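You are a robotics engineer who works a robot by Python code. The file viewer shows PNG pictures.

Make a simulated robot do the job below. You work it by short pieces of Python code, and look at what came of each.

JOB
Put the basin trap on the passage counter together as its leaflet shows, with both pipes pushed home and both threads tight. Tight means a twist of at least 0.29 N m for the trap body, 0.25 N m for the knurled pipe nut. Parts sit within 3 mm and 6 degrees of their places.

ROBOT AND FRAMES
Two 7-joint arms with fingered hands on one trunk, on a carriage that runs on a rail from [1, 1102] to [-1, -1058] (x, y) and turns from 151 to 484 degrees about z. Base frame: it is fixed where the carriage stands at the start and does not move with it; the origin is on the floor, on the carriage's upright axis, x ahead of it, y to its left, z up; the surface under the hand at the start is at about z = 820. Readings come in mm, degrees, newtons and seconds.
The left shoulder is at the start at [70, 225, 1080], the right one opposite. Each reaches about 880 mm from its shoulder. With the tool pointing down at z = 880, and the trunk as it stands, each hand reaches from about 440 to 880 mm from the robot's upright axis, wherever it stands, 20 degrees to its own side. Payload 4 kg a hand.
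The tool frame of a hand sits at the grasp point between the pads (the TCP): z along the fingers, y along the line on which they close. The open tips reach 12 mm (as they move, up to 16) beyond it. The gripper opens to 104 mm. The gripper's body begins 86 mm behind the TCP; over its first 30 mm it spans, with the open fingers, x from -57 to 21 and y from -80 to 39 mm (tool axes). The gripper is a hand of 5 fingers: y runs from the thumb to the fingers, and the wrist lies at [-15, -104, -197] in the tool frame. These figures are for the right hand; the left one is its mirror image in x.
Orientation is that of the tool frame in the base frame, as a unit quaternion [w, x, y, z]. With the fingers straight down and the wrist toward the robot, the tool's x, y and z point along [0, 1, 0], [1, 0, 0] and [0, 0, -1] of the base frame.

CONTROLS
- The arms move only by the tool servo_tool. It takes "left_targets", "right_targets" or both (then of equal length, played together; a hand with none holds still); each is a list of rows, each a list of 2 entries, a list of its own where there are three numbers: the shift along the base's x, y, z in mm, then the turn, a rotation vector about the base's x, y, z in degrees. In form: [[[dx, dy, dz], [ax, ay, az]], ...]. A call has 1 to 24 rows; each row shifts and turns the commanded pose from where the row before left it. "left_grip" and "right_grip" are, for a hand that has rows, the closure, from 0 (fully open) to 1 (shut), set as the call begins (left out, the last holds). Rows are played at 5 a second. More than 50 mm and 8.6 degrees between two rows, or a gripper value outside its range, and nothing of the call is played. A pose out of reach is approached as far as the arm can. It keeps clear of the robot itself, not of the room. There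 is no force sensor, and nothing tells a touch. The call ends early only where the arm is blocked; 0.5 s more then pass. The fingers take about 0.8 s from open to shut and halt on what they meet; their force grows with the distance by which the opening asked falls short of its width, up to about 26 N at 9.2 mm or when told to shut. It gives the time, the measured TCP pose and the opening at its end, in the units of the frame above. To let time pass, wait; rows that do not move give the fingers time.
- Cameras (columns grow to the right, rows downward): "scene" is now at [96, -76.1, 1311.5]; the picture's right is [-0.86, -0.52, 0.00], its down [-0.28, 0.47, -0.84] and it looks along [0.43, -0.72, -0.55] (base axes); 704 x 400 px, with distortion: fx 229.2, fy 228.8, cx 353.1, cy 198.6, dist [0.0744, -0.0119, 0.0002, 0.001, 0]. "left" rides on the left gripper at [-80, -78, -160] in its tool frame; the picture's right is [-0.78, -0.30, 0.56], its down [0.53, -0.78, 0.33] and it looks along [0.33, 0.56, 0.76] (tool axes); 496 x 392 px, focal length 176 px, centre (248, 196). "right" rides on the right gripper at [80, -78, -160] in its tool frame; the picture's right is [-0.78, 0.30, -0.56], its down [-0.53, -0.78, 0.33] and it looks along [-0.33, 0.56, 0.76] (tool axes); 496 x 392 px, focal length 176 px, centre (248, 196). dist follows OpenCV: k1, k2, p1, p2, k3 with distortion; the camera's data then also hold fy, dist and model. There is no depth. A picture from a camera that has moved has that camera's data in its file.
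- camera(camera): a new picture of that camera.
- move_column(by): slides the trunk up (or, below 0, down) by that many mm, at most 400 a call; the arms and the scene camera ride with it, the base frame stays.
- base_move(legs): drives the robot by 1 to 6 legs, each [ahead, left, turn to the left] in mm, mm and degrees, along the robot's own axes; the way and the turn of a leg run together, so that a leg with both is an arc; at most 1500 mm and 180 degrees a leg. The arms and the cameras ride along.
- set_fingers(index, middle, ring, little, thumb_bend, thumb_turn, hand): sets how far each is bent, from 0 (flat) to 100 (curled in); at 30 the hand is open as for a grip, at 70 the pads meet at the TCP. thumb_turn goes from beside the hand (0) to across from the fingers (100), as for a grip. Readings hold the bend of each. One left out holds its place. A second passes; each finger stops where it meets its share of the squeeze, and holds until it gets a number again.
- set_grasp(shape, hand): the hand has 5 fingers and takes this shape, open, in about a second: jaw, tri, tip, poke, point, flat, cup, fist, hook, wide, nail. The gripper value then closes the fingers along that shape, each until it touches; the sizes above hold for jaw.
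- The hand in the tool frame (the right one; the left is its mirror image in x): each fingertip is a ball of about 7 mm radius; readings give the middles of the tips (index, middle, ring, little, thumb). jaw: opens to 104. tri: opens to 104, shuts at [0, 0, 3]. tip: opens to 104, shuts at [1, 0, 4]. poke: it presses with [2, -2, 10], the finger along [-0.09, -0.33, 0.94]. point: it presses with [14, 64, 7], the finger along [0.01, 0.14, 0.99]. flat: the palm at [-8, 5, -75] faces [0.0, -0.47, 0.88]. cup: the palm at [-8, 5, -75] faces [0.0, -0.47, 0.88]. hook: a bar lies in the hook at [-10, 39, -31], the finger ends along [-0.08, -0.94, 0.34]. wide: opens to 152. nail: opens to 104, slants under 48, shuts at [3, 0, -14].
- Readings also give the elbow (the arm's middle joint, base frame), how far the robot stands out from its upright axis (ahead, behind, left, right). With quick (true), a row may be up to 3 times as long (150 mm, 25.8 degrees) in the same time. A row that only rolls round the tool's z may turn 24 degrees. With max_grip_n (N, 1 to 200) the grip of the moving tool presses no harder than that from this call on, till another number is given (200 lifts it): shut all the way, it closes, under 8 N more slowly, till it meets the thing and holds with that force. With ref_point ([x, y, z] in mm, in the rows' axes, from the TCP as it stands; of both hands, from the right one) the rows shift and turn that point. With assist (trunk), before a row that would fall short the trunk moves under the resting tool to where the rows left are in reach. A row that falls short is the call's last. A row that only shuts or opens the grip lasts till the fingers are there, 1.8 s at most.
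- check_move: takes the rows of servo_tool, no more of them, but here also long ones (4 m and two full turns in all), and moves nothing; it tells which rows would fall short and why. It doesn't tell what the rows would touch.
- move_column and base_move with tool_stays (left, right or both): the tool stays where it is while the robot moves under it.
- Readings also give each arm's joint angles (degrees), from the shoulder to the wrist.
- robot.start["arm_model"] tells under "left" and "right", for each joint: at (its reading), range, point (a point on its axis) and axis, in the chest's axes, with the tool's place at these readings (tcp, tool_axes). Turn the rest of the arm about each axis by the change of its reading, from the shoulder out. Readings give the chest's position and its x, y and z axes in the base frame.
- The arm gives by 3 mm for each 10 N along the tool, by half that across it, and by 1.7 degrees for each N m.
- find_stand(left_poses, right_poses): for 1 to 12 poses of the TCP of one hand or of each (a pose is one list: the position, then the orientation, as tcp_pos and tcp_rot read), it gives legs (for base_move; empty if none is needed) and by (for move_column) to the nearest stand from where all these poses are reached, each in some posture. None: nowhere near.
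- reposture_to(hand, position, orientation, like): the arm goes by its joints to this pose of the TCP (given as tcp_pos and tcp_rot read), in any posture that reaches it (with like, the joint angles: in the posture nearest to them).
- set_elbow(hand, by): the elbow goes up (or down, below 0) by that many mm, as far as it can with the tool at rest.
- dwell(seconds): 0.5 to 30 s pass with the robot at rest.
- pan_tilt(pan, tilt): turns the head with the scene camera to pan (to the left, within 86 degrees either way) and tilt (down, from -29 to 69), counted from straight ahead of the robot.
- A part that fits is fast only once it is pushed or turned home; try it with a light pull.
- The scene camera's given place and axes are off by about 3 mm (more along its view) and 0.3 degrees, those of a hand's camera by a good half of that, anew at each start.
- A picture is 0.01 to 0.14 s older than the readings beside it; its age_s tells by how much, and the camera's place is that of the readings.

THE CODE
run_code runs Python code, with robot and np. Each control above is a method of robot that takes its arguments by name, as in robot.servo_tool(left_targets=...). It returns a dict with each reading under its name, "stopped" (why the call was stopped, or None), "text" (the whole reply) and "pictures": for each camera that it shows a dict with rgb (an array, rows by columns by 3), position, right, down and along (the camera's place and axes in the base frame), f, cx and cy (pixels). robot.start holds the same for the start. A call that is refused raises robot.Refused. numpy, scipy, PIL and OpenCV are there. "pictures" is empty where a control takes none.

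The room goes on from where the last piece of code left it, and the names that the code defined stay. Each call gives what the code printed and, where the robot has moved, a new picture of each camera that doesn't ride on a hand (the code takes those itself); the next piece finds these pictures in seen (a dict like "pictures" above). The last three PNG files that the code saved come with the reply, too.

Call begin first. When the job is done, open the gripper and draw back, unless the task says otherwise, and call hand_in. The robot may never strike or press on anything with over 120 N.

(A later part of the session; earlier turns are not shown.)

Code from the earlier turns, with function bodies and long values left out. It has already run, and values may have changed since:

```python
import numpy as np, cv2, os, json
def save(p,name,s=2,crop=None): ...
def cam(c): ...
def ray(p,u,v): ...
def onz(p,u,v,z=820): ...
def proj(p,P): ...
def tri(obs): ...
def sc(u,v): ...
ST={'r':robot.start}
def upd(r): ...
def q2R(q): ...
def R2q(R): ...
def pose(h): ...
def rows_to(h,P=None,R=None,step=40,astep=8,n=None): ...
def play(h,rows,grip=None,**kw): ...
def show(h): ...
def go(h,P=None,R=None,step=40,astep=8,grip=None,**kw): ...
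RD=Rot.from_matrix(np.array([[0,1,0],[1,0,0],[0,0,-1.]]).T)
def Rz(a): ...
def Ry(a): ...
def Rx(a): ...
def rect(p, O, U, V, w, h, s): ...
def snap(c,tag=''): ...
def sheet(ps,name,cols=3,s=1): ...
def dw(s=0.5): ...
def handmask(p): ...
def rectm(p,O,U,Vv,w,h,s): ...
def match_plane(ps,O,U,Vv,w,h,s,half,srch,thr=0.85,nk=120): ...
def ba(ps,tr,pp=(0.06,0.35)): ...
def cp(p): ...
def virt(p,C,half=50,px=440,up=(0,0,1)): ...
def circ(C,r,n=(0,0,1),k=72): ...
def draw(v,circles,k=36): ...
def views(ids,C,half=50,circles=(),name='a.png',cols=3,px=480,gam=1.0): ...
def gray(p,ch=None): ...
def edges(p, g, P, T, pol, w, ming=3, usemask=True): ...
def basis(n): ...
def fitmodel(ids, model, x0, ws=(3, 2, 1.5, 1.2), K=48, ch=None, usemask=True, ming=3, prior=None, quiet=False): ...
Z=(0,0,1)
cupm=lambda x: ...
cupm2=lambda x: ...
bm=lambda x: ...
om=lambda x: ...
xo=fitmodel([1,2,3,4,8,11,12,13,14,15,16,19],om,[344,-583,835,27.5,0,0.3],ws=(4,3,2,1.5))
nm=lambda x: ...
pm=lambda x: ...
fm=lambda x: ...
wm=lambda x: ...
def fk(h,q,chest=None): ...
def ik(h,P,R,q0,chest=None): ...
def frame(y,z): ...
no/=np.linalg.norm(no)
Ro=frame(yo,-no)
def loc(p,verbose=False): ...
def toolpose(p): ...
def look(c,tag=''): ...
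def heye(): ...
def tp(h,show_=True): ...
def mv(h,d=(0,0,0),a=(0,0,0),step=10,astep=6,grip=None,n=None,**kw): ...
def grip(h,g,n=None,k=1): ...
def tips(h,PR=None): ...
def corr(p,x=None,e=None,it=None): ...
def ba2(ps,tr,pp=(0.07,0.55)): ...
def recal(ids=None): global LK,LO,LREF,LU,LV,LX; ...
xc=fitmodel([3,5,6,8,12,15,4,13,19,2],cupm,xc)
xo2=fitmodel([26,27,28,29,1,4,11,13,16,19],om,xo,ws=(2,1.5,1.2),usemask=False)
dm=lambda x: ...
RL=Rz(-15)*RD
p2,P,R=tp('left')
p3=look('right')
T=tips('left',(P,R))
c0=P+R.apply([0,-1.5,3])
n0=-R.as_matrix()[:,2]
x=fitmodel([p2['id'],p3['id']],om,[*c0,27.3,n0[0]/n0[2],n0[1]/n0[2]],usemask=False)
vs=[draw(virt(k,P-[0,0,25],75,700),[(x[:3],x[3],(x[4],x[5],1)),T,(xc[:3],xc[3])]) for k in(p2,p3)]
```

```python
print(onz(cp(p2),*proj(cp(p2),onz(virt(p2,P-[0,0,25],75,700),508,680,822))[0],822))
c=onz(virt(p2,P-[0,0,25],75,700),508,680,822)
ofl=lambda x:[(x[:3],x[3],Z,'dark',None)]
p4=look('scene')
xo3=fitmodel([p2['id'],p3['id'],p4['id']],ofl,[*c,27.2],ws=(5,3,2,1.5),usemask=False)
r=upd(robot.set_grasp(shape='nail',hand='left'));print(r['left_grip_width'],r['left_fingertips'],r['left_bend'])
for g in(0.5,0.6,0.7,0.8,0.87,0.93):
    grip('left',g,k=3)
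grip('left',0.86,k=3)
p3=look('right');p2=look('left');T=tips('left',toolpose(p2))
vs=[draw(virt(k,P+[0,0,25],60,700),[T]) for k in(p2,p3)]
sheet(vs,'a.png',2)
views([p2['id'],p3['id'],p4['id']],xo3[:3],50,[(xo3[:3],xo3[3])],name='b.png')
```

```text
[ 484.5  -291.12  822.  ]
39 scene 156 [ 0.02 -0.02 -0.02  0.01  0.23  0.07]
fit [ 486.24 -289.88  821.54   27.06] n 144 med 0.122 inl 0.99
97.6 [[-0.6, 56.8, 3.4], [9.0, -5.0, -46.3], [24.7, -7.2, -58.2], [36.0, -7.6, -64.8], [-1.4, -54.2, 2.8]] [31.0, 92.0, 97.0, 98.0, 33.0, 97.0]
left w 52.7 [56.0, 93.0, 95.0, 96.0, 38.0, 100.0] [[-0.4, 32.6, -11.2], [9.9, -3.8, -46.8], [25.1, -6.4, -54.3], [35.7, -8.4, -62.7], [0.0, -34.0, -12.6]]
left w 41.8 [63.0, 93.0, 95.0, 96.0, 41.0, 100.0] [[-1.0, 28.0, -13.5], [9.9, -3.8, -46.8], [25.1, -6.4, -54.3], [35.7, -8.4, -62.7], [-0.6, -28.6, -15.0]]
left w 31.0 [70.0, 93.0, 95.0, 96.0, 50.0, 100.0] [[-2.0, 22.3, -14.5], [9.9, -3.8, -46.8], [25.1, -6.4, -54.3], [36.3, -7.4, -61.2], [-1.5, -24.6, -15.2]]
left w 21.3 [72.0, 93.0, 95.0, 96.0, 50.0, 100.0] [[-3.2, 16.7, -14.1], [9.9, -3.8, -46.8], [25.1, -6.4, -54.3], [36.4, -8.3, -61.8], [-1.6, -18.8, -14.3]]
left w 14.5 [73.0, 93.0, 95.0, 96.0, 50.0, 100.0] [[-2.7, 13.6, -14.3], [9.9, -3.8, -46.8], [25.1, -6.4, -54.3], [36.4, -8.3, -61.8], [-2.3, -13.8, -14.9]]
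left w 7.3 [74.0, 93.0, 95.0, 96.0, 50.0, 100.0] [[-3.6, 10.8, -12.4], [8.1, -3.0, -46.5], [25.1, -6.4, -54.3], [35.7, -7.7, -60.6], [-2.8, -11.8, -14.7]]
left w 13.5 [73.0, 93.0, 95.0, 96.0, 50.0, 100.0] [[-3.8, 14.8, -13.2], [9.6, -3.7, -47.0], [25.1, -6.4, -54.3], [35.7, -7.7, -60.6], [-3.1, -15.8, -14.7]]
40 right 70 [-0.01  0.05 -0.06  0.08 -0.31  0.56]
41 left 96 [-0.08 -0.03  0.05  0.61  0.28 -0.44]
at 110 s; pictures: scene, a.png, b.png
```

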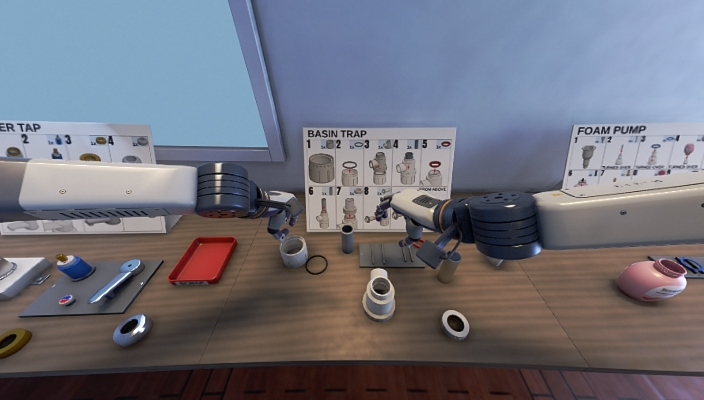

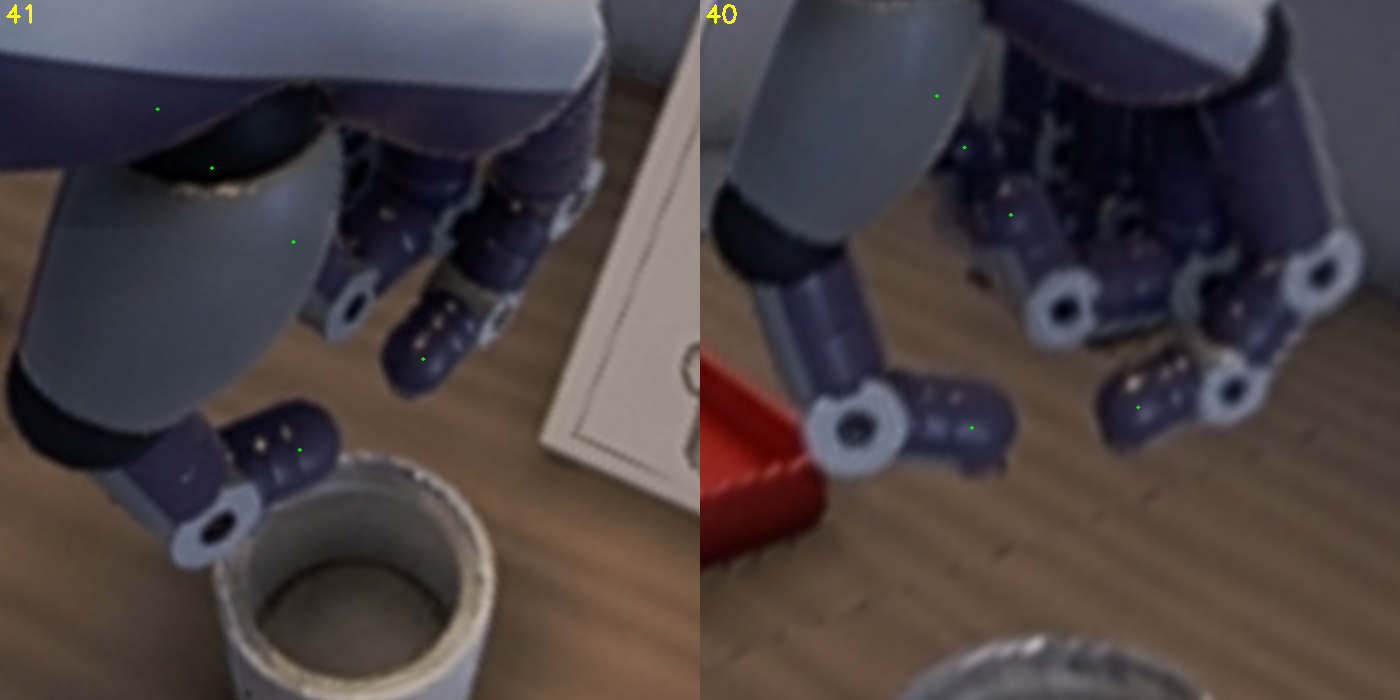

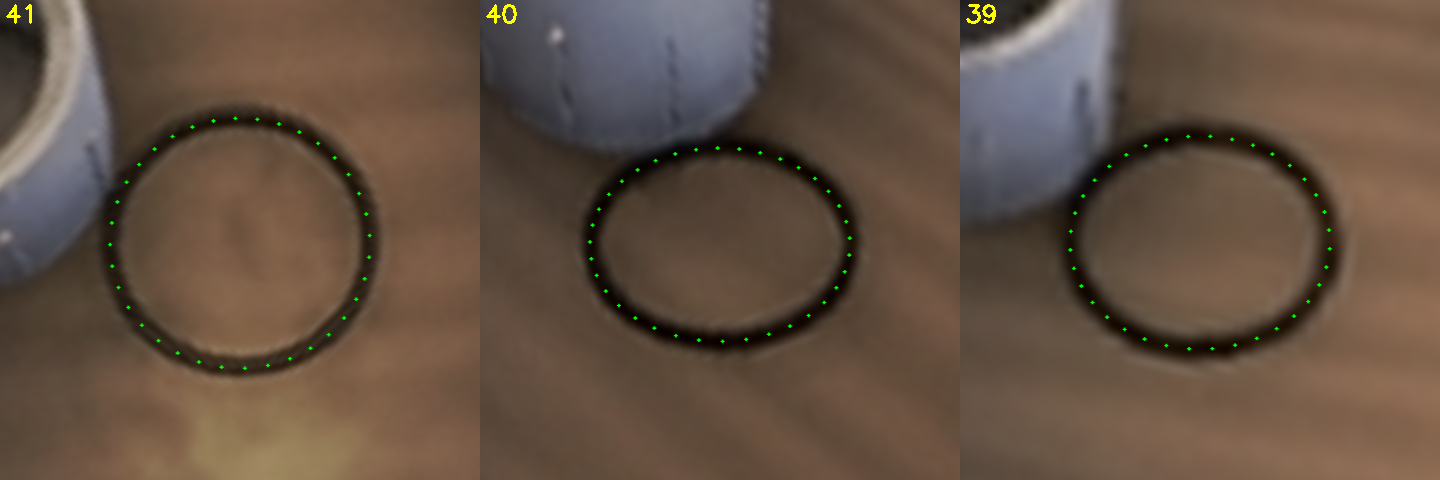

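```python
go('left',[480,-120,980],Rz(-35)*Ry(-15)*RD)
r=upd(robot.set_grasp(shape='jaw',hand='left'))
r=upd(robot.set_grasp(shape='nail',hand='right'))
RR=Rz(-10)*RD
go('right',[460,-400,985],RR)
grip('right',0.86,k=3,n=5)
yv=RR.as_matrix()[:,1]
pin=np.array([xo3[0],xo3[1],820])-27.2*yv
go('left',[480,-70,950],Rz(-30)*Ry(-20)*RD)
go('right',[pin[0],pin[1],960],RR)
go('right',[pin[0],pin[1]-3,880],RR,step=20)
dw();p2,P,R=tp('right');p3=look('left');T=tips('right',(P,R));print(ST['r']['right_fingertips'],T)
vs=[draw(virt(k,P-[0,0,15],75,700),[T,(xo3[:3],xo3[3])]) for k in(p2,p3)]
sheet(vs,'a.png',2);save(p3,'b.png')
```

```text
left t 111.7 pos [ 480.1 -121.   981.4] x [0.58, 0.815, 0.003] y [0.786, -0.56, 0.262] z [0.216, -0.15, -0.965] w 13.6 J [121.3, 85.8, -118.7, 127.8, 85.3, -38.9, 9.9]
right t 115.4 pos [ 463.1 -429.7  980.7] x [-0.152, 0.988, 0.036] y [0.979, 0.146, 0.14] z [0.133, 0.057, -0.989] w 104.1 J [-65.4, 146.8, 73.3, 132.1, 56.8, -74.3, 99.3]
right w 15.4 [73.0, 93.0, 95.0, 96.0, 50.0, 100.0] [[3.2, 14.3, -13.7], [-9.5, -4.7, -47.3], [-24.9, -7.4, -54.8], [-36.5, -7.9, -62.0], [2.4, -16.0, -15.3]]
left t 118.6 pos [480.6 -69.6 950.2] x [0.499, 0.867, 0.002] y [0.815, -0.47, 0.338] z [0.294, -0.167, -0.941] w 99.0 J [116.9, 95.3, -120.0, 126.6, 82.7, -32.2, 4.1]
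right t 118.9 pos [ 464.4 -429.7  979.4] x [-0.155, 0.987, 0.037] y [0.978, 0.148, 0.144] z [0.137, 0.059, -0.989] w 15.4 J [-65.4, 146.8, 73.2, 132.1, 56.7, -74.2, 99.3]
right t 119.2 pos [ 464.5 -430.   979.4] x [-0.155, 0.987, 0.037] y [0.979, 0.149, 0.142] z [0.134, 0.058, -0.989] w 15.4 J [-65.4, 146.8, 73.2, 132.1, 56.7, -74.2, 99.3]
42 right 110 [-0.02  0.02  0.05  0.1   0.77  0.32]
 cam-tool [ 464.66 -429.76  980.69] read [ 464.5 -429.9  979.4] drot [-0.05  0.22 -0.01]
[[3.4, 15.8, -14.1], [-9.5, -4.7, -47.3], [-24.9, -7.4, -54.8], [-36.5, -7.9, -62.0], [2.6, -14.4, -14.3]] [[ 477.72 -424.88  996.99]
 [ 455.23 -442.57 1026.48]
 [ 453.97 -458.61 1032.96]
 [ 454.32 -470.55 1039.59]
 [ 448.25 -430.16  992.92]]
at 120 s; pictures: scene, a.png, b.png
```

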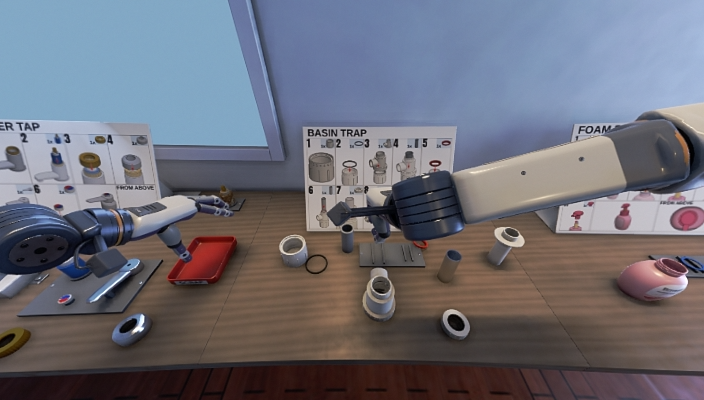

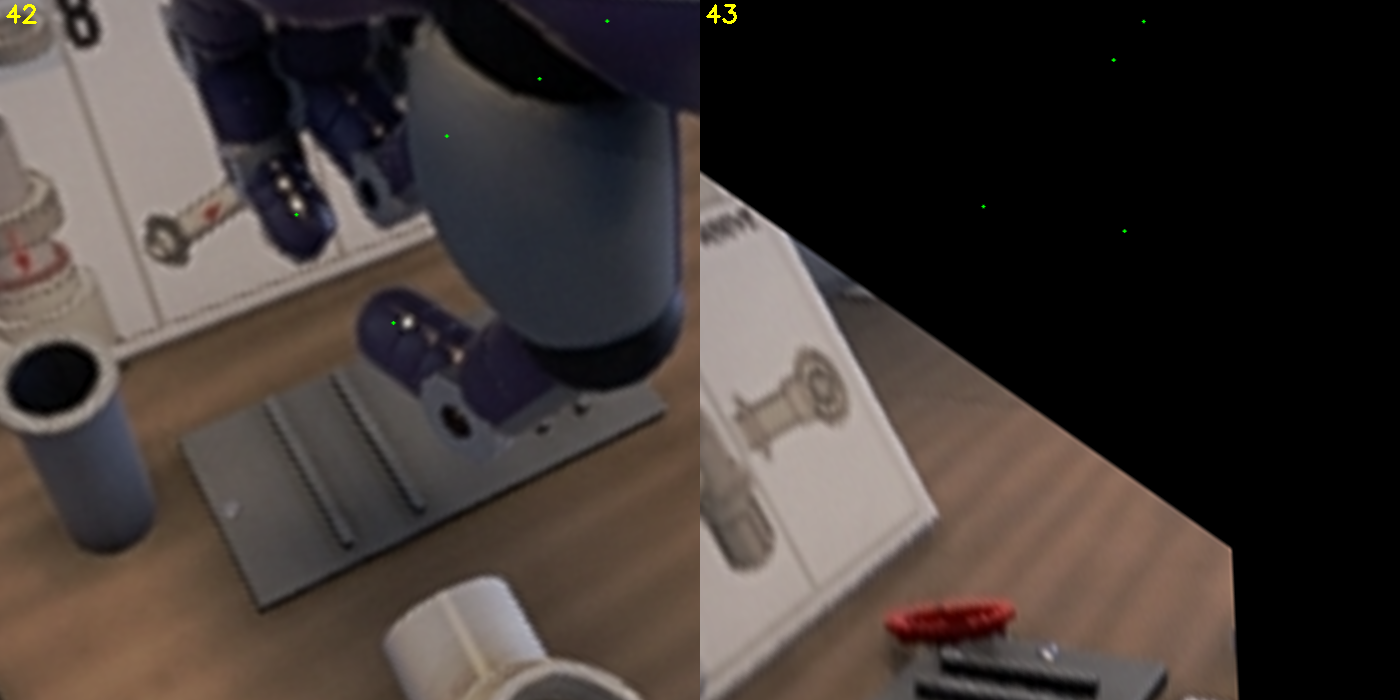

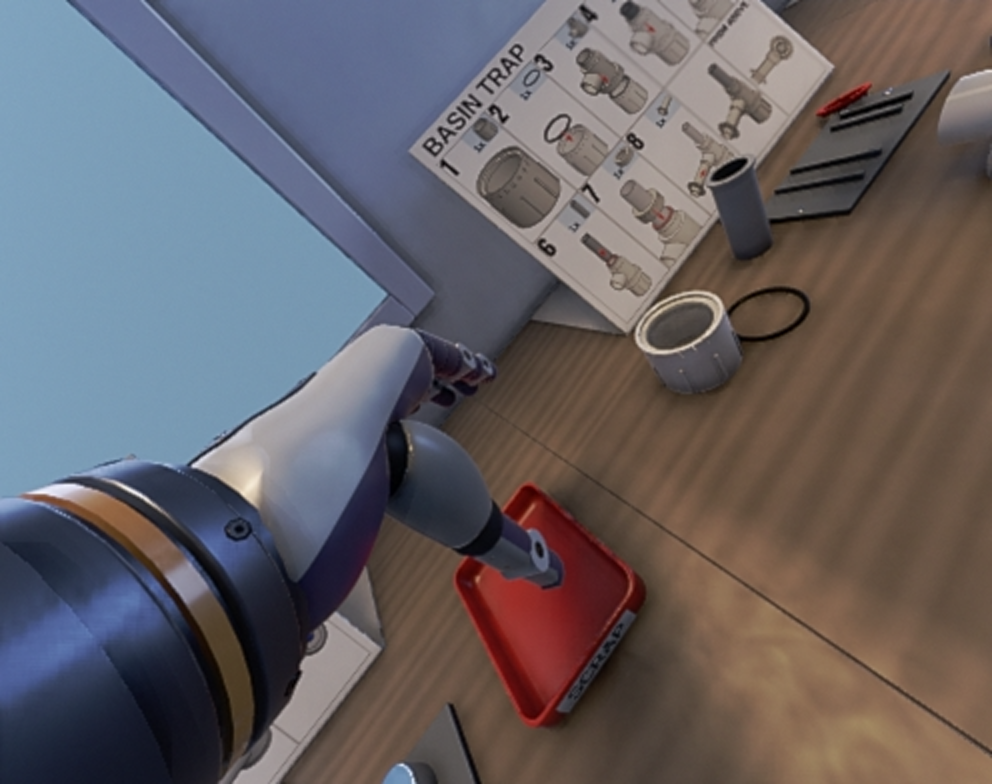

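```python
def play(h,rows,grip=None,**kw):
    r=None
    for i in range(0,len(rows),24):
        a={h+'_targets':rows[i:i+24]}
        if grip is not None: a[h+'_grip']=grip
        r=upd(robot.servo_tool(**a,**kw))
        extra=[l for l in r['text'].split('\n') if 'short' in l or 'blocked' in l or 'reach' in l]
        if extra or r.get('stopped'):
            raise RuntimeError('move incomplete: '+str(r.get('stopped'))+' '+' | '.join(extra))
    return r
print(robot.check_move(right_targets=rows_to('right',[430,-780,1100],Rz(30)*RD,n=4))['text'])
go('right',[430,-780,1100],Rz(30)*RD)
print(ST['r']['text'])
q=np.array(ST['r']['right_joint angles']);qq=q.copy();qq[0]+=180;qq[1]=180-q[1];qq[2]-=180
print(qq,ik('right',*pose('right'),qq))
for P in([460,-285,830],[508,-231,960],[536,-371,900]):
    print(ik('right',np.array(P),RR,np.array([115,40,-110,125,70,-60,70.])))
```

```text
every row is in reach
right fingertips at the last pose, as now bent (base frame): [[441.0, -769.0, 1115.0], [431.0, -789.0, 1148.0], [436.0, -804.0, 1156.0], [441.0, -815.0, 1163.0], [415.0, -785.0, 1116.0]]
right t 122.2 pos [ 427.4 -780.1 1101.5] x [-0.496, 0.868, 0.01] y [0.868, 0.496, 0.001] z [-0.004, 0.009, -1.0] w 15.5 J [-26.3, 90.9, 58.2, 112.1, 106.5, -82.0, -2.8]
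t: 122.2
left_tcp_pos: [480.6, -69.6, 950.5]
left_tcp_rot: [0.148, 0.853, 0.493, 0.088]
left_grip_width: 99.0
left_shape: jaw
left_bend: [30.0, 30.0, 30.0, 31.0, 33.0, 97.0]
left_fingertips: [[-6.7, 57.9, 2.8], [10.8, 58.8, 4.6], [27.8, 59.1, -0.1], [43.1, 56.0, -19.6], [0.3, -59.2, 2.5]]
left_joint angles: [116.8, 95.2, -120.2, 126.6, 82.3, -31.9, 4.2]
left_elbow: [66.9, 173.7, 1110.7]
right_tcp_pos: [427.4, -780.1, 1101.5]
right_tcp_rot: [-0.004, 0.502, 0.865, 0.003]
right_grip_width: 15.5
right_shape: nail
right_bend: [73.0, 93.0, 95.0, 96.0, 50.0, 100.0]
right_fingertips: [[3.4, 15.8, -14.1], [-9.5, -4.7, -47.3], [-24.9, -7.4, -54.8], [-36.5, -7.9, -62.0], [2.6, -14.4, -14.3]]
right_joint angles: [-26.3, 90.9, 58.2, 112.1, 106.5, -82.0, -2.8]
right_elbow: [86.5, -952.6, 1142.1]
right joints allow a turn about the tool's z of: [180.0, -150.0]
trunk travel left (down, up): [-620.0, 320.0]
robot x, y, heading: [-4.9, -388.1, -0.1]
stands out: [553.0, 228.0, 1709.0, 891.0]
chest position: [-0.6, -387.7, 1125.6]
chest axes: [[1.0, -0.0016, -0.0001], [0.0016, 1.0, 0.0], [0.0001, 0.0, 1.0]]
head pan, tilt: [-0.1, 39.9]
[ 153.7   89.1 -121.8  112.1  106.5  -82.    -2.8] (array([ 153.71,   89.51, -121.8 ,  112.44,  106.34,  -82.06,   -2.69]), np.float64(2.859524762813059e-05))
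(array([  96.25,   -3.87, -112.43,  101.71,   58.23,  -84.53,  122.73]), np.float64(0.0035726950380111666))
(array([ 111.55,   -9.79, -105.97,   85.98,   76.75,  -81.99,  107.43]), np.float64(0.0032405545556886276))
(array([ 105.31,   12.27, -111.47,  104.17,   63.2 ,  -77.63,  108.21]), np.float64(0.002521988746961177))
at 122 s; pictures: scene
```

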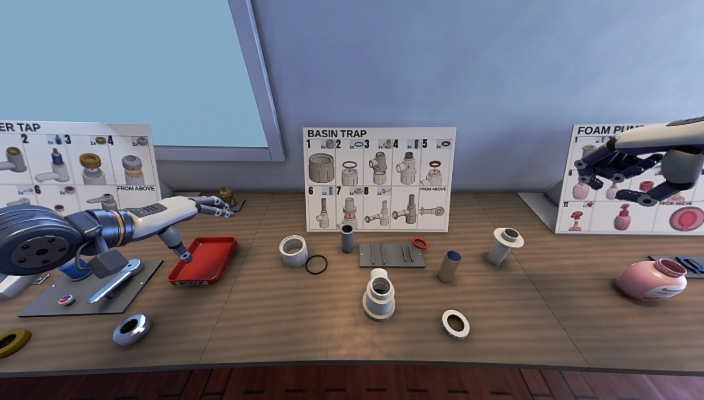

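```python
P,R=pose('right')
r=upd(robot.reposture_to(hand='right',position=P.tolist(),orientation=R2q(R),like=[105,89,-73,112,106.5,-82,-3]));show('right');print(r['right_elbow'])
print(robot.check_move(right_targets=rows_to('right',[460,-400,1000],RR,n=4))['text'])
go('right',[460,-500,1030],Rz(10)*RD)
go('right',[pin[0],pin[1]-3,970],RR)
print(ST['r']['right_elbow'])
```

```text
right t 127.0 pos [ 427.7 -780.3 1100.9] x [-0.494, 0.87, 0.013] y [0.87, 0.494, 0.002] z [-0.005, 0.012, -1.0] w 15.5 J [-26.0, 90.4, 58.0, 112.2, 106.5, -82.2, -2.8]
[86.3, -951.7, 1138.0]
right hand would fall short: row 4 (row 4: joint 1, 2 at its end (1 is at the shoulder); short by 59.0 mm and 6.0 degrees; another posture of the arm reaches the last pose; with assist the robot looks for a place from which the rows are in reach)
right fingertips at the last pose, as now bent (base frame): [[475.0, -399.0, 1015.0], [454.0, -408.0, 1048.0], [449.0, -423.0, 1056.0], [446.0, -435.0, 1063.0], [445.0, -395.0, 1016.0]]
right t 129.1 pos [ 458.9 -500.8 1030.9] x [-0.179, 0.984, 0.002] y [0.984, 0.179, -0.001] z [-0.002, 0.001, -1.0] w 15.5 J [-40.8, 139.3, 56.9, 129.5, 81.7, -58.6, 79.5]
Traceback (most recent call last):
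  File "code29", line 6, in <module>
    go('right',[pin[0],pin[1]-3,970],RR)
    ~~^^^^^^^^^^^^^^^^^^^^^^^^^^^^^^^^^^
  File "code3", line 30, in go
    r=play(h,rows_to(h,P,R,step,astep),grip,**kw); show(h); return r
  File "code28", line 10, in play
    raise RuntimeError('move incomplete: '+str(r.get('stopped'))+' '+' | '.join(extra))
RuntimeError: move incomplete: None right hand out of reach, approached as far as the arm can: row 2 (row 2: joint 1, 2 at its end (1 is at the shoulder); short by 13.0 mm and 1.0 degrees)
at 130 s; pictures: scene
```

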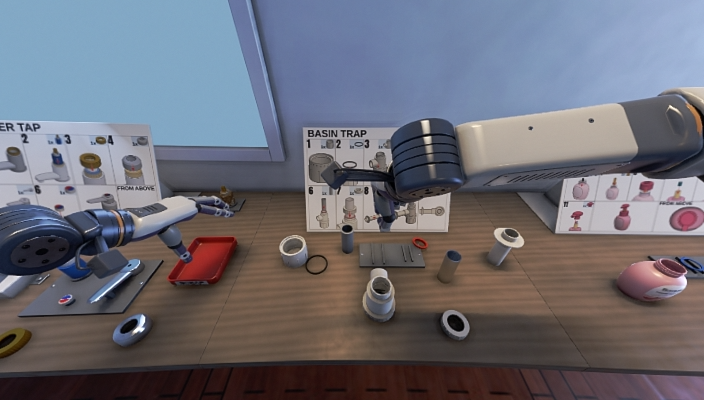

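```python
go('right',[430,-760,1100],Rz(30)*RD)
q0=np.array(ST['r']['right_joint angles'])
Pt=np.array([460,-430,1080.]);Rt=Rz(10)*RD
q1,e=ik('right',Pt,Rt,np.array([100,25,-85,115,80,-80,80.]));print(q1,e)
for a in np.linspace(0,1,7):
    P_,M_,pts,_=fk('right',q0+(q1-q0)*a);print(P_.round(0),pts[3].round(0),pts[5].round(0))
try:
    r=upd(robot.reposture_to(hand='right',position=Pt.tolist(),orientation=R2q(Rt),like=q1.round(1).tolist()));show('right');print(r['text'])
except robot.Refused as ex: print(ex)
```

```text
right t 132.6 pos [ 430.7 -760.3 1101.4] x [-0.498, 0.867, -0.001] y [0.867, 0.498, 0.005] z [0.005, 0.001, -1.0] w 15.5 J [-36.0, 92.2, 67.5, 114.6, 105.8, -80.3, 0.1]
[110.85  33.11 -82.75 121.11  78.33 -89.49  78.58] 0.00037082673758622624
[ 430. -759. 1102.] [  94. -950. 1147.] [ 346. -825. 1299.]
[ 423. -775. 1070.] [  77. -950. 1091.] [ 335. -857. 1258.]
[ 440. -732. 1042.] [ 109. -937. 1036.] [ 356. -843. 1218.]
[ 464. -644. 1042.] [ 181. -912. 1012.] [ 395. -777. 1208.]
[ 471. -541. 1061.] [ 266. -875. 1039.] [ 418. -671. 1235.]
[ 460. -459. 1076.] [ 330. -830. 1120.] [ 400. -555. 1269.]
[ 460. -430. 1080.] [ 345. -780. 1233.] [ 360. -463. 1277.]
right t 138.3 pos [ 460.2 -429.9 1081.1] x [-0.176, 0.984, 0.004] y [0.984, 0.176, 0.002] z [0.001, 0.004, -1.0] w 15.5 J [112.5, 33.2, -84.5, 121.2, 79.0, -87.9, 78.9]
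t: 138.3
left_tcp_pos: [480.5, -69.5, 950.8]
left_tcp_rot: [0.148, 0.853, 0.493, 0.088]
left_grip_width: 99.0
left_shape: jaw
left_bend: [30.0, 30.0, 30.0, 31.0, 33.0, 97.0]
left_fingertips: [[-6.7, 57.9, 2.8], [10.8, 58.8, 4.6], [27.8, 59.1, -0.1], [43.1, 56.0, -19.6], [0.3, -59.2, 2.5]]
left_joint angles: [117.1, 95.2, -120.6, 126.5, 82.3, -31.9, 4.2]
left_elbow: [66.9, 173.7, 1110.7]
right_tcp_pos: [460.2, -429.9, 1081.1]
right_tcp_rot: [-0.001, 0.642, 0.767, 0.002]
right_grip_width: 15.5
right_shape: nail
right_bend: [73.0, 93.0, 95.0, 96.0, 50.0, 100.0]
right_fingertips: [[3.4, 15.8, -14.1], [-9.5, -4.7, -47.3], [-24.9, -7.4, -54.8], [-36.5, -7.9, -62.0], [2.6, -14.4, -14.3]]
right_joint angles: [112.5, 33.2, -84.5, 121.2, 79.0, -87.9, 78.9]
right_elbow: [341.9, -784.2, 1241.6]
trunk travel left (down, up): [-620.0, 320.0]
robot x, y, heading: [-4.9, -388.1, -0.1]
stands out: [553.0, 228.0, 1709.0, 891.0]
chest position: [-0.1, -387.3, 1125.5]
chest axes: [[1.0, -0.0016, 0.0002], [0.0016, 1.0, 0.0001], [-0.0002, -0.0001, 1.0]]
head pan, tilt: [-0.1, 39.9]
at 138 s; pictures: scene
```

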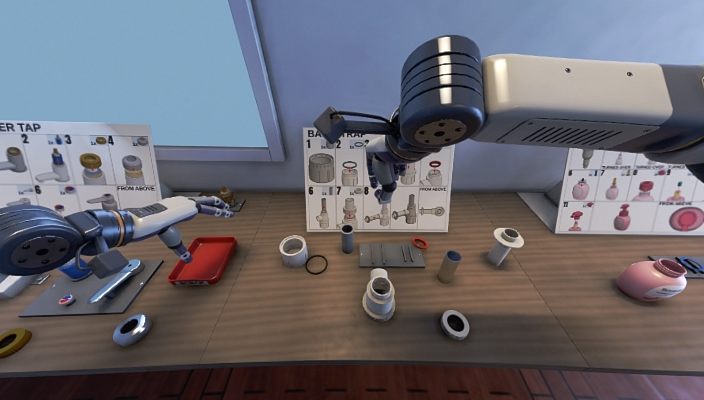

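```python
go('left',[480,-170,1000],Rz(-30)*Ry(-15)*RD)
r=upd(robot.base_move(legs=[[0,100,0]])); print(r['robot x, y, heading'],r['chest position'])
go('left',[490,-90,940],Rz(-35)*Ry(-15)*RD)
go('right',[pin[0],pin[1]-3,970],RR)
go('right',[pin[0],pin[1]-3,870],RR,step=20)
dw();p2,P,R=tp('right');p3=look('left');T=tips('right',(P,R));print(ST['r']['right_fingertips'],T)
vs=[draw(virt(k,P-[0,0,15],75,700),[T,(xo3[:3],xo3[3])]) for k in(p2,p3)]
sheet(vs,'a.png',2);save(p3,'b.png')
```

```text
left t 139.4 pos [ 480.7 -169.2 1000.4] x [0.499, 0.866, -0.001] y [0.838, -0.482, 0.256] z [0.221, -0.129, -0.967] w 99.0 J [118.8, 77.9, -112.9, 133.2, 70.4, -44.2, 36.2]
[-0.5, -290.6, -0.0] [0.5, -286.4, 1125.3]
left t 141.8 pos [490.3 -92.1 940.5] x [0.576, 0.817, 0.002] y [0.789, -0.557, 0.26] z [0.213, -0.149, -0.966] w 99.0 J [108.8, 73.3, -115.6, 130.5, 59.1, -34.5, 38.7]
right t 142.9 pos [ 460.7 -286.3  969.9] x [0.176, 0.984, -0.004] y [0.984, -0.176, 0.005] z [0.004, -0.005, -1.0] w 15.5 J [104.3, 18.1, -95.9, 119.6, 66.4, -95.7, 110.6]
right t 144.3 pos [ 459.7 -289.3  869.2] x [0.176, 0.984, 0.0] y [0.984, -0.176, 0.0] z [0.0, 0.0, -1.0] w 15.5 J [94.8, 17.0, -105.2, 119.5, 53.3, -91.5, 116.2]
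44 right 123 [-0.03 -0.04 -0.05 -0.9   0.5  -0.12]
 cam-tool [ 459.32 -289.36  870.15] read [ 459.5 -289.6  869.5] drot [-0.03  0.07  0.06]
45 left 139 [ 0.02  0.04  0.07  1.05 -0.5  -0.36]
[[3.4, 15.8, -14.1], [-9.5, -4.7, -47.3], [-24.9, -7.4, -54.8], [-36.5, -7.9, -62.0], [2.6, -14.4, -14.3]] [[ 475.47 -288.75  884.25]
 [ 453.03 -297.79  917.47]
 [ 447.67 -312.47  925.  ]
 [ 445.15 -323.79  932.22]
 [ 445.6  -284.25  884.44]]
at 145 s; pictures: scene, a.png, b.png
```

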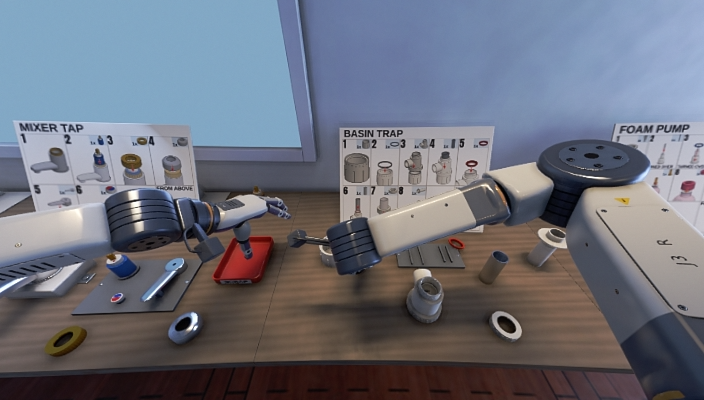

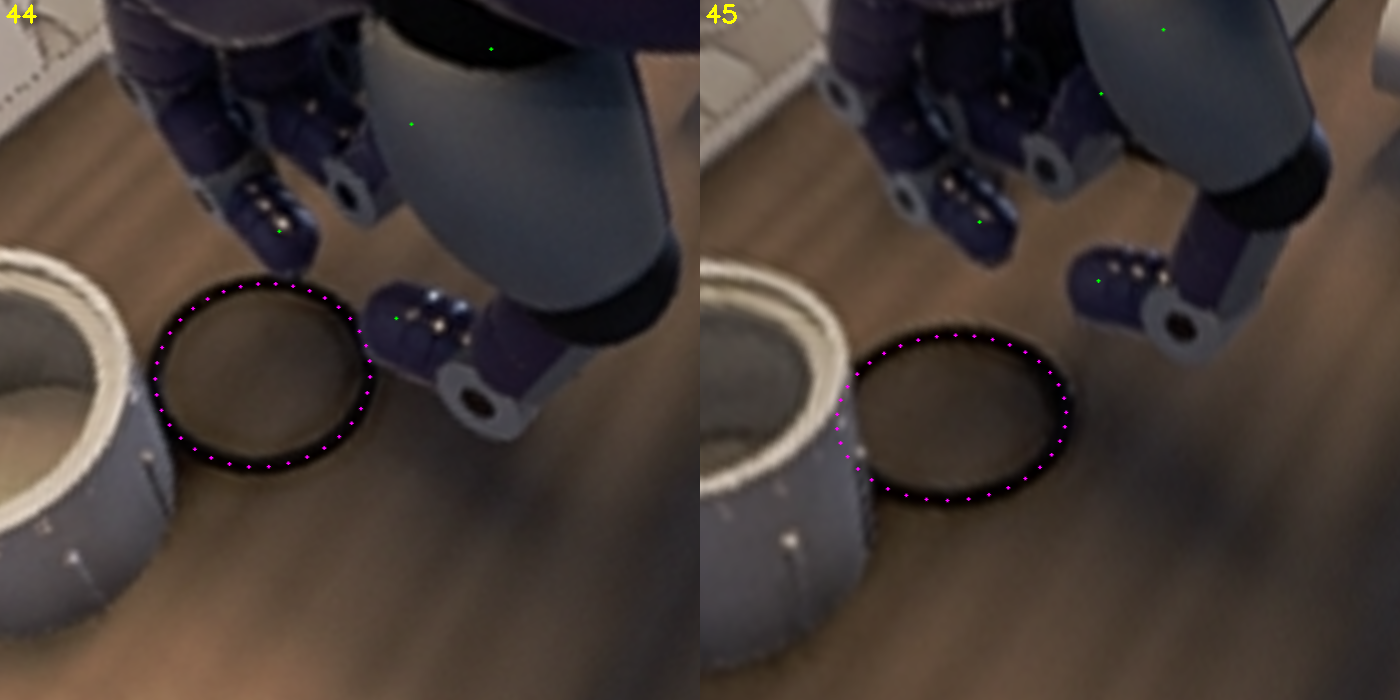

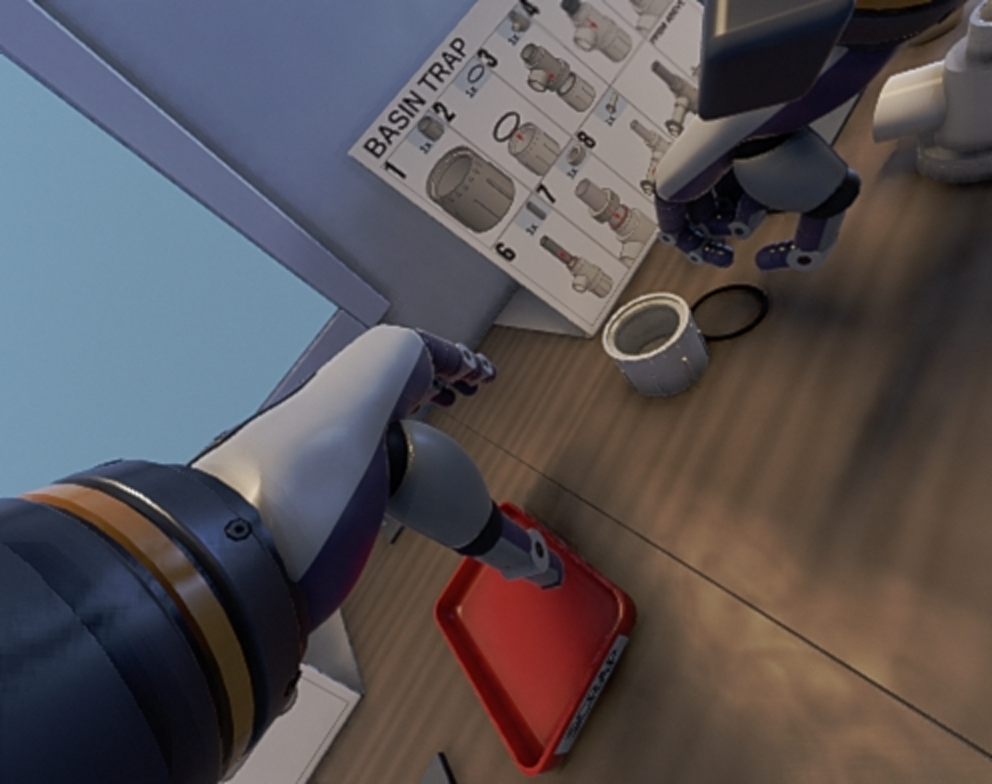

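```python
mv('right',[-0.6,1.0,-48],step=12)
for k in range(4):
    r=mv('right',[0,0,-2]);print(r['right_fingertips'][0],r['right_fingertips'][4],r['right_grip_width'])
dw();p2,P,R=tp('right');p3=look('left');T=tips('right',(P,R));print(ST['r']['right_fingertips'],T)
vs=[draw(virt(k,P+[10,0,10],45,700),[T,(xo3[:3],xo3[3])]) for k in(p2,p3)]
sheet(vs,'a.png',2)
```

```text
right t 146.3 pos [ 458.6 -289.8  821.9] x [0.176, 0.984, -0.001] y [0.984, -0.176, 0.002] z [0.001, -0.002, -1.0] w 15.5 J [90.1, 15.4, -110.7, 117.1, 46.7, -88.6, 119.2]
right t 146.8 pos [ 458.2 -289.3  819.8] x [0.176, 0.984, -0.001] y [0.984, -0.176, 0.002] z [0.001, -0.002, -1.0] w 15.5 J [90.0, 15.4, -110.7, 117.0, 46.6, -88.6, 119.2]
[3.4, 15.8, -14.1] [2.6, -14.4, -14.3] 15.5
right t 147.3 pos [ 457.7 -287.8  817.8] x [0.176, 0.984, -0.001] y [0.984, -0.176, 0.002] z [0.001, -0.002, -1.0] w 15.5 J [89.7, 15.4, -110.9, 116.9, 46.3, -88.5, 119.3]
[3.4, 15.8, -14.1] [2.6, -14.4, -14.3] 15.5
right t 147.8 pos [ 458.2 -288.9  815.6] x [0.176, 0.984, -0.001] y [0.984, -0.176, 0.002] z [0.001, -0.002, -1.0] w 15.5 J [89.5, 15.3, -111.1, 116.8, 46.0, -88.4, 119.4]
[3.4, 15.8, -14.1] [2.6, -14.4, -14.3] 15.5
right t 148.3 pos [ 457.4 -289.6  813.8] x [0.176, 0.984, -0.001] y [0.984, -0.176, 0.002] z [0.001, -0.002, -1.0] w 15.5 J [89.2, 15.3, -111.2, 116.7, 45.7, -88.3, 119.4]
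[3.4, 15.8, -14.1] [2.6, -14.4, -14.3] 15.5
46 right 115 [-0.14  0.03  0.01 -0.71  0.91 -0.28]
 cam-tool [ 458.28 -288.38  814.25] read [ 457.4 -289.6  813.8] drot [-0.02  0.05  0.07]
47 left 152 [ 0.01  0.03  0.07  1.17 -0.49 -0.39]
[[3.4, 15.8, -14.1], [-9.5, -4.7, -47.3], [-24.9, -7.4, -54.8], [-36.5, -7.9, -62.0], [2.6, -14.4, -14.3]] [[ 474.43 -287.77  828.36]
 [ 451.97 -296.82  861.57]
 [ 446.62 -311.5   869.09]
 [ 444.09 -322.82  876.31]
 [ 444.55 -283.28  828.54]]
at 149 s; pictures: scene, a.png
```

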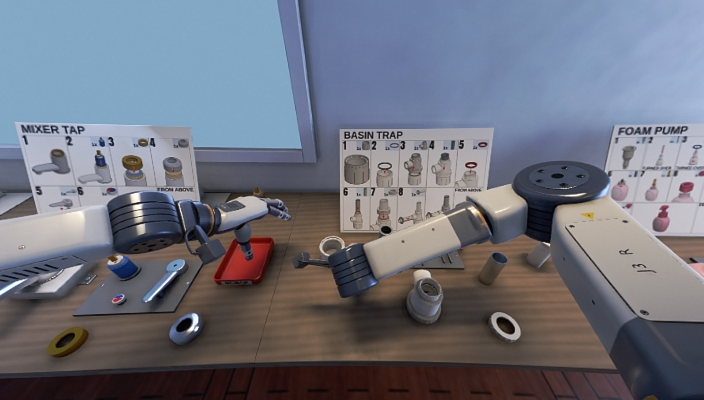

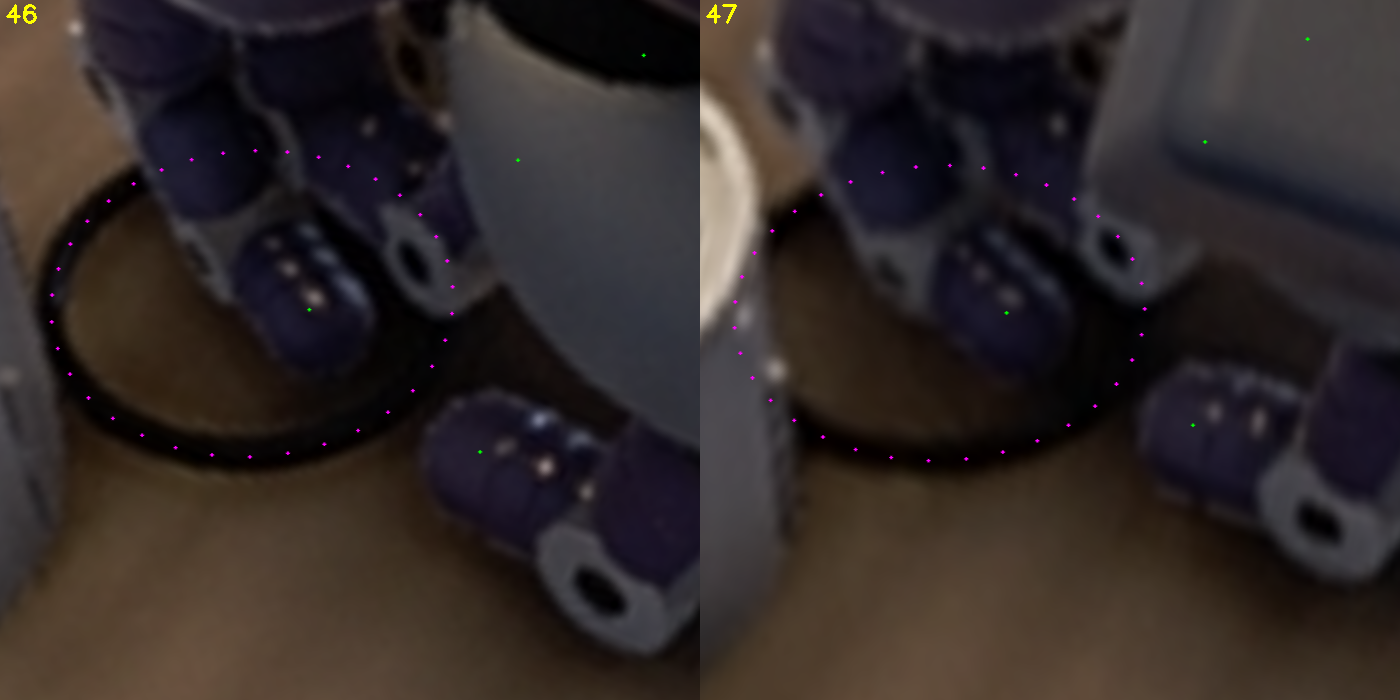

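```python
for k in range(3):
    r=mv('right',[0,0,-1]);print(r['right_fingertips'][0],r['right_fingertips'][4],r['right_grip_width'],r['right_bend'])
```

```text
right t 149.3 pos [ 458.2 -289.5  813.2] x [0.176, 0.984, -0.001] y [0.984, -0.176, 0.002] z [0.001, -0.002, -1.0] w 15.5 J [89.1, 15.2, -111.3, 116.6, 45.6, -88.3, 119.5]
[3.4, 15.8, -14.1] [2.6, -14.4, -14.3] 15.5 [73.0, 93.0, 95.0, 96.0, 50.0, 100.0]
right t 149.7 pos [ 458.4 -289.4  812.8] x [0.176, 0.984, -0.001] y [0.984, -0.176, 0.002] z [0.001, -0.002, -1.0] w 15.4 J [89.1, 15.2, -111.4, 116.5, 45.4, -88.3, 119.5]
[3.4, 15.8, -14.1] [2.6, -14.4, -14.3] 15.4 [73.0, 93.0, 95.0, 96.0, 50.0, 100.0]
right t 150.1 pos [ 458.7 -289.6  812.9] x [0.175, 0.985, -0.001] y [0.985, -0.175, 0.004] z [0.004, -0.002, -1.0] w 15.2 J [89.0, 15.2, -111.4, 116.5, 45.3, -88.3, 119.5]
[3.0, 14.4, -13.6] [2.6, -14.4, -14.3] 15.2 [73.0, 93.0, 95.0, 96.0, 50.0, 100.0]
at 150 s; pictures: scene
```

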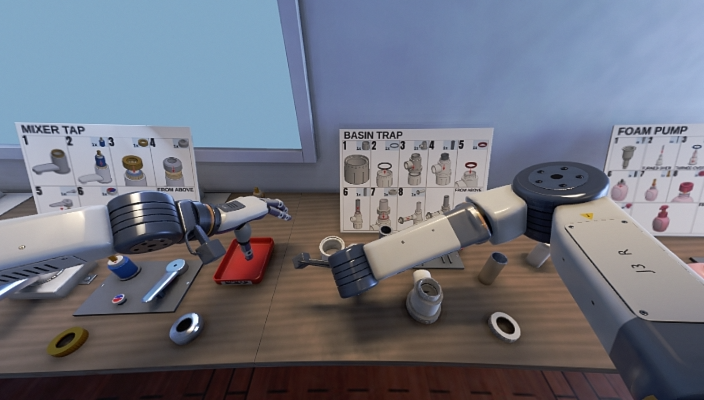

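```python
mv('right',[0,0,0.8])
grip('right',1.0,5)
mv('right',[0,0,16],step=8)
dw();p2,P,R=tp('right');p3=look('left');T=tips('right',(P,R));print(ST['r']['right_fingertips'],ST['r']['right_grip_width'])
vs=[draw(virt(k,P+[10,0,10],45,700),[T]) for k in(p2,p3)]
for v in vs: v['rgb']=(255*(v['rgb']/255.)**.6).astype(np.uint8)
sheet(vs,'a.png',2)
```

```text
right t 150.4 pos [ 459.2 -289.   812. ] x [0.175, 0.985, -0.001] y [0.985, -0.175, 0.004] z [0.004, -0.002, -1.0] w 15.2 J [89.0, 15.3, -111.4, 116.5, 45.3, -88.3, 119.6]
right w 1.1 [76.0, 99.0, 100.0, 100.0, 100.0, 100.0] [[6.0, 5.4, -14.1], [-8.8, -4.0, -54.1], [-24.7, -6.7, -63.5], [-35.9, -6.5, -68.1], [2.4, -9.5, -16.1]]
right t 153.2 pos [ 458.3 -287.7  827.8] x [0.175, 0.985, 0.0] y [0.985, -0.175, 0.0] z [0.0, 0.0, -1.0] w 0.5 J [90.3, 15.7, -109.7, 117.4, 47.2, -89.3, 118.6]
48 right 127 [-0.04  0.1  -0.04  0.45  0.26  0.44]
 cam-tool [ 458.68 -288.02  827.79] read [ 458.3 -287.5  827.5] drot [-0.12 -0.04 -0.02]
49 left 151 [ 0.02  0.03  0.07  1.11 -0.44 -0.4 ]
[[3.7, 5.3, -14.5], [-9.8, -2.7, -57.4], [-25.2, -4.9, -64.7], [-36.6, -6.3, -69.0], [2.4, -9.5, -16.1]] 0.4
at 154 s; pictures: scene, a.png
```

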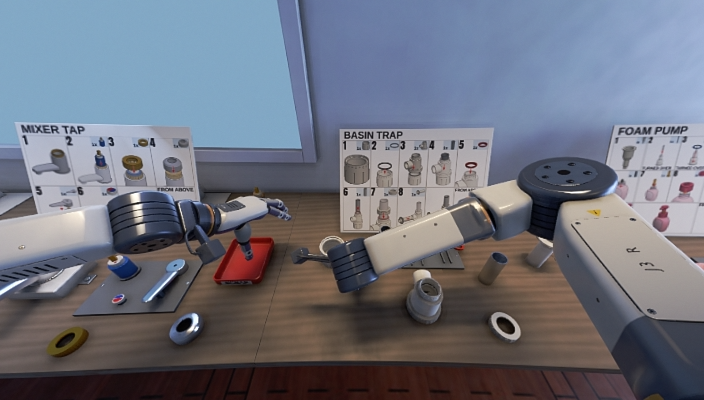

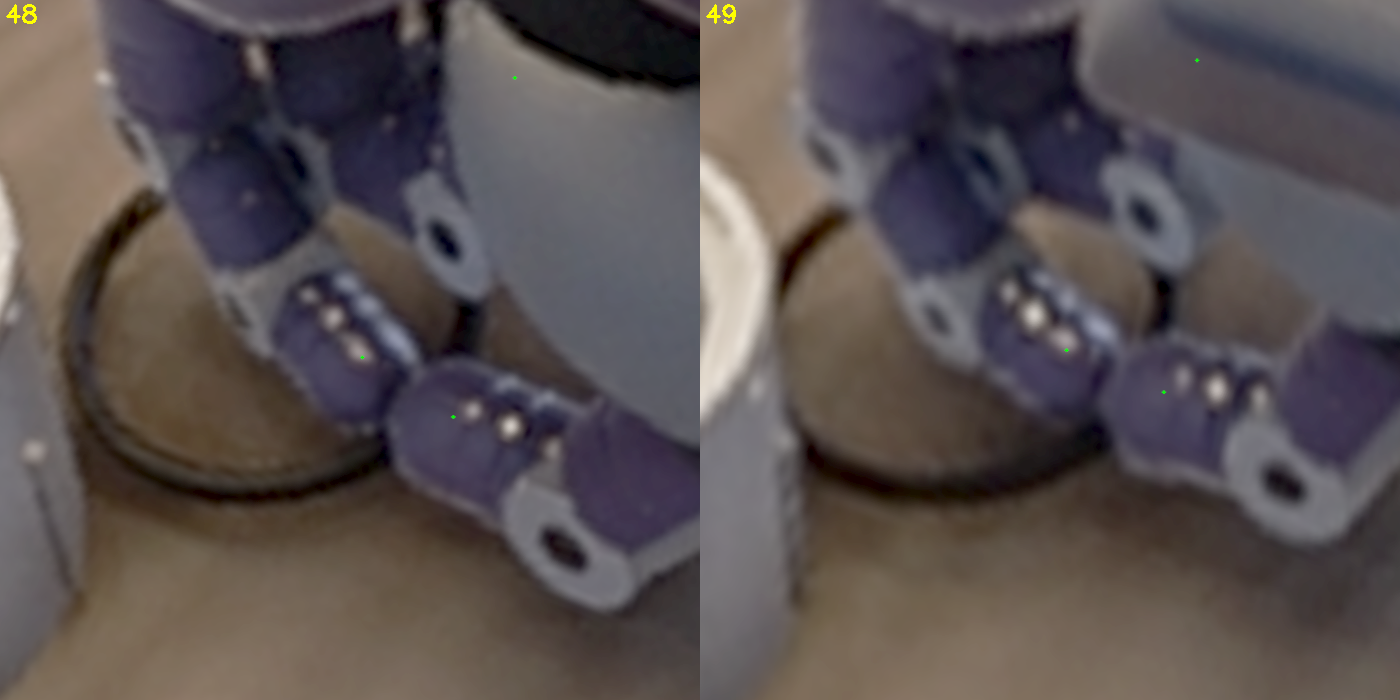

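```python
for z0,tl in((822,0),(829,0.25),(836,0)):
    x=fitmodel([p2['id'],p3['id']],lambda x:[(x[:3],27.2,(x[3],x[4],1),'dark',None)],[484,-289,z0,tl,0],usemask=False,ws=(4,3,2,1.5),ming=1.5)
    if z0==829: xx=x
p4=look('scene')
vs=[draw(virt(k,[480,-288,828],55,480),[(xx[:3],27.2,(xx[3],xx[4],1)),(xo3[:3],27.2)]) for k in(p2,p3,p4)]
for v in vs: v['rgb']=(255*(v['rgb']/255.)**.6).astype(np.uint8)
sheet(vs,'a.png',3)
```

```text
fit [ 481.23 -286.09  829.84    0.13   -0.15] n 64 med 0.136 inl 0.91
fit [ 481.72 -287.13  835.26    0.02    0.08] n 69 med 0.147 inl 0.83
fit [ 481.69 -287.13  835.26    0.02    0.08] n 68 med 0.153 inl 0.82
50 scene 157 [-0.02  0.01  0.02 -0.3  -0.31  0.07]
at 154 s; pictures: a.png
```

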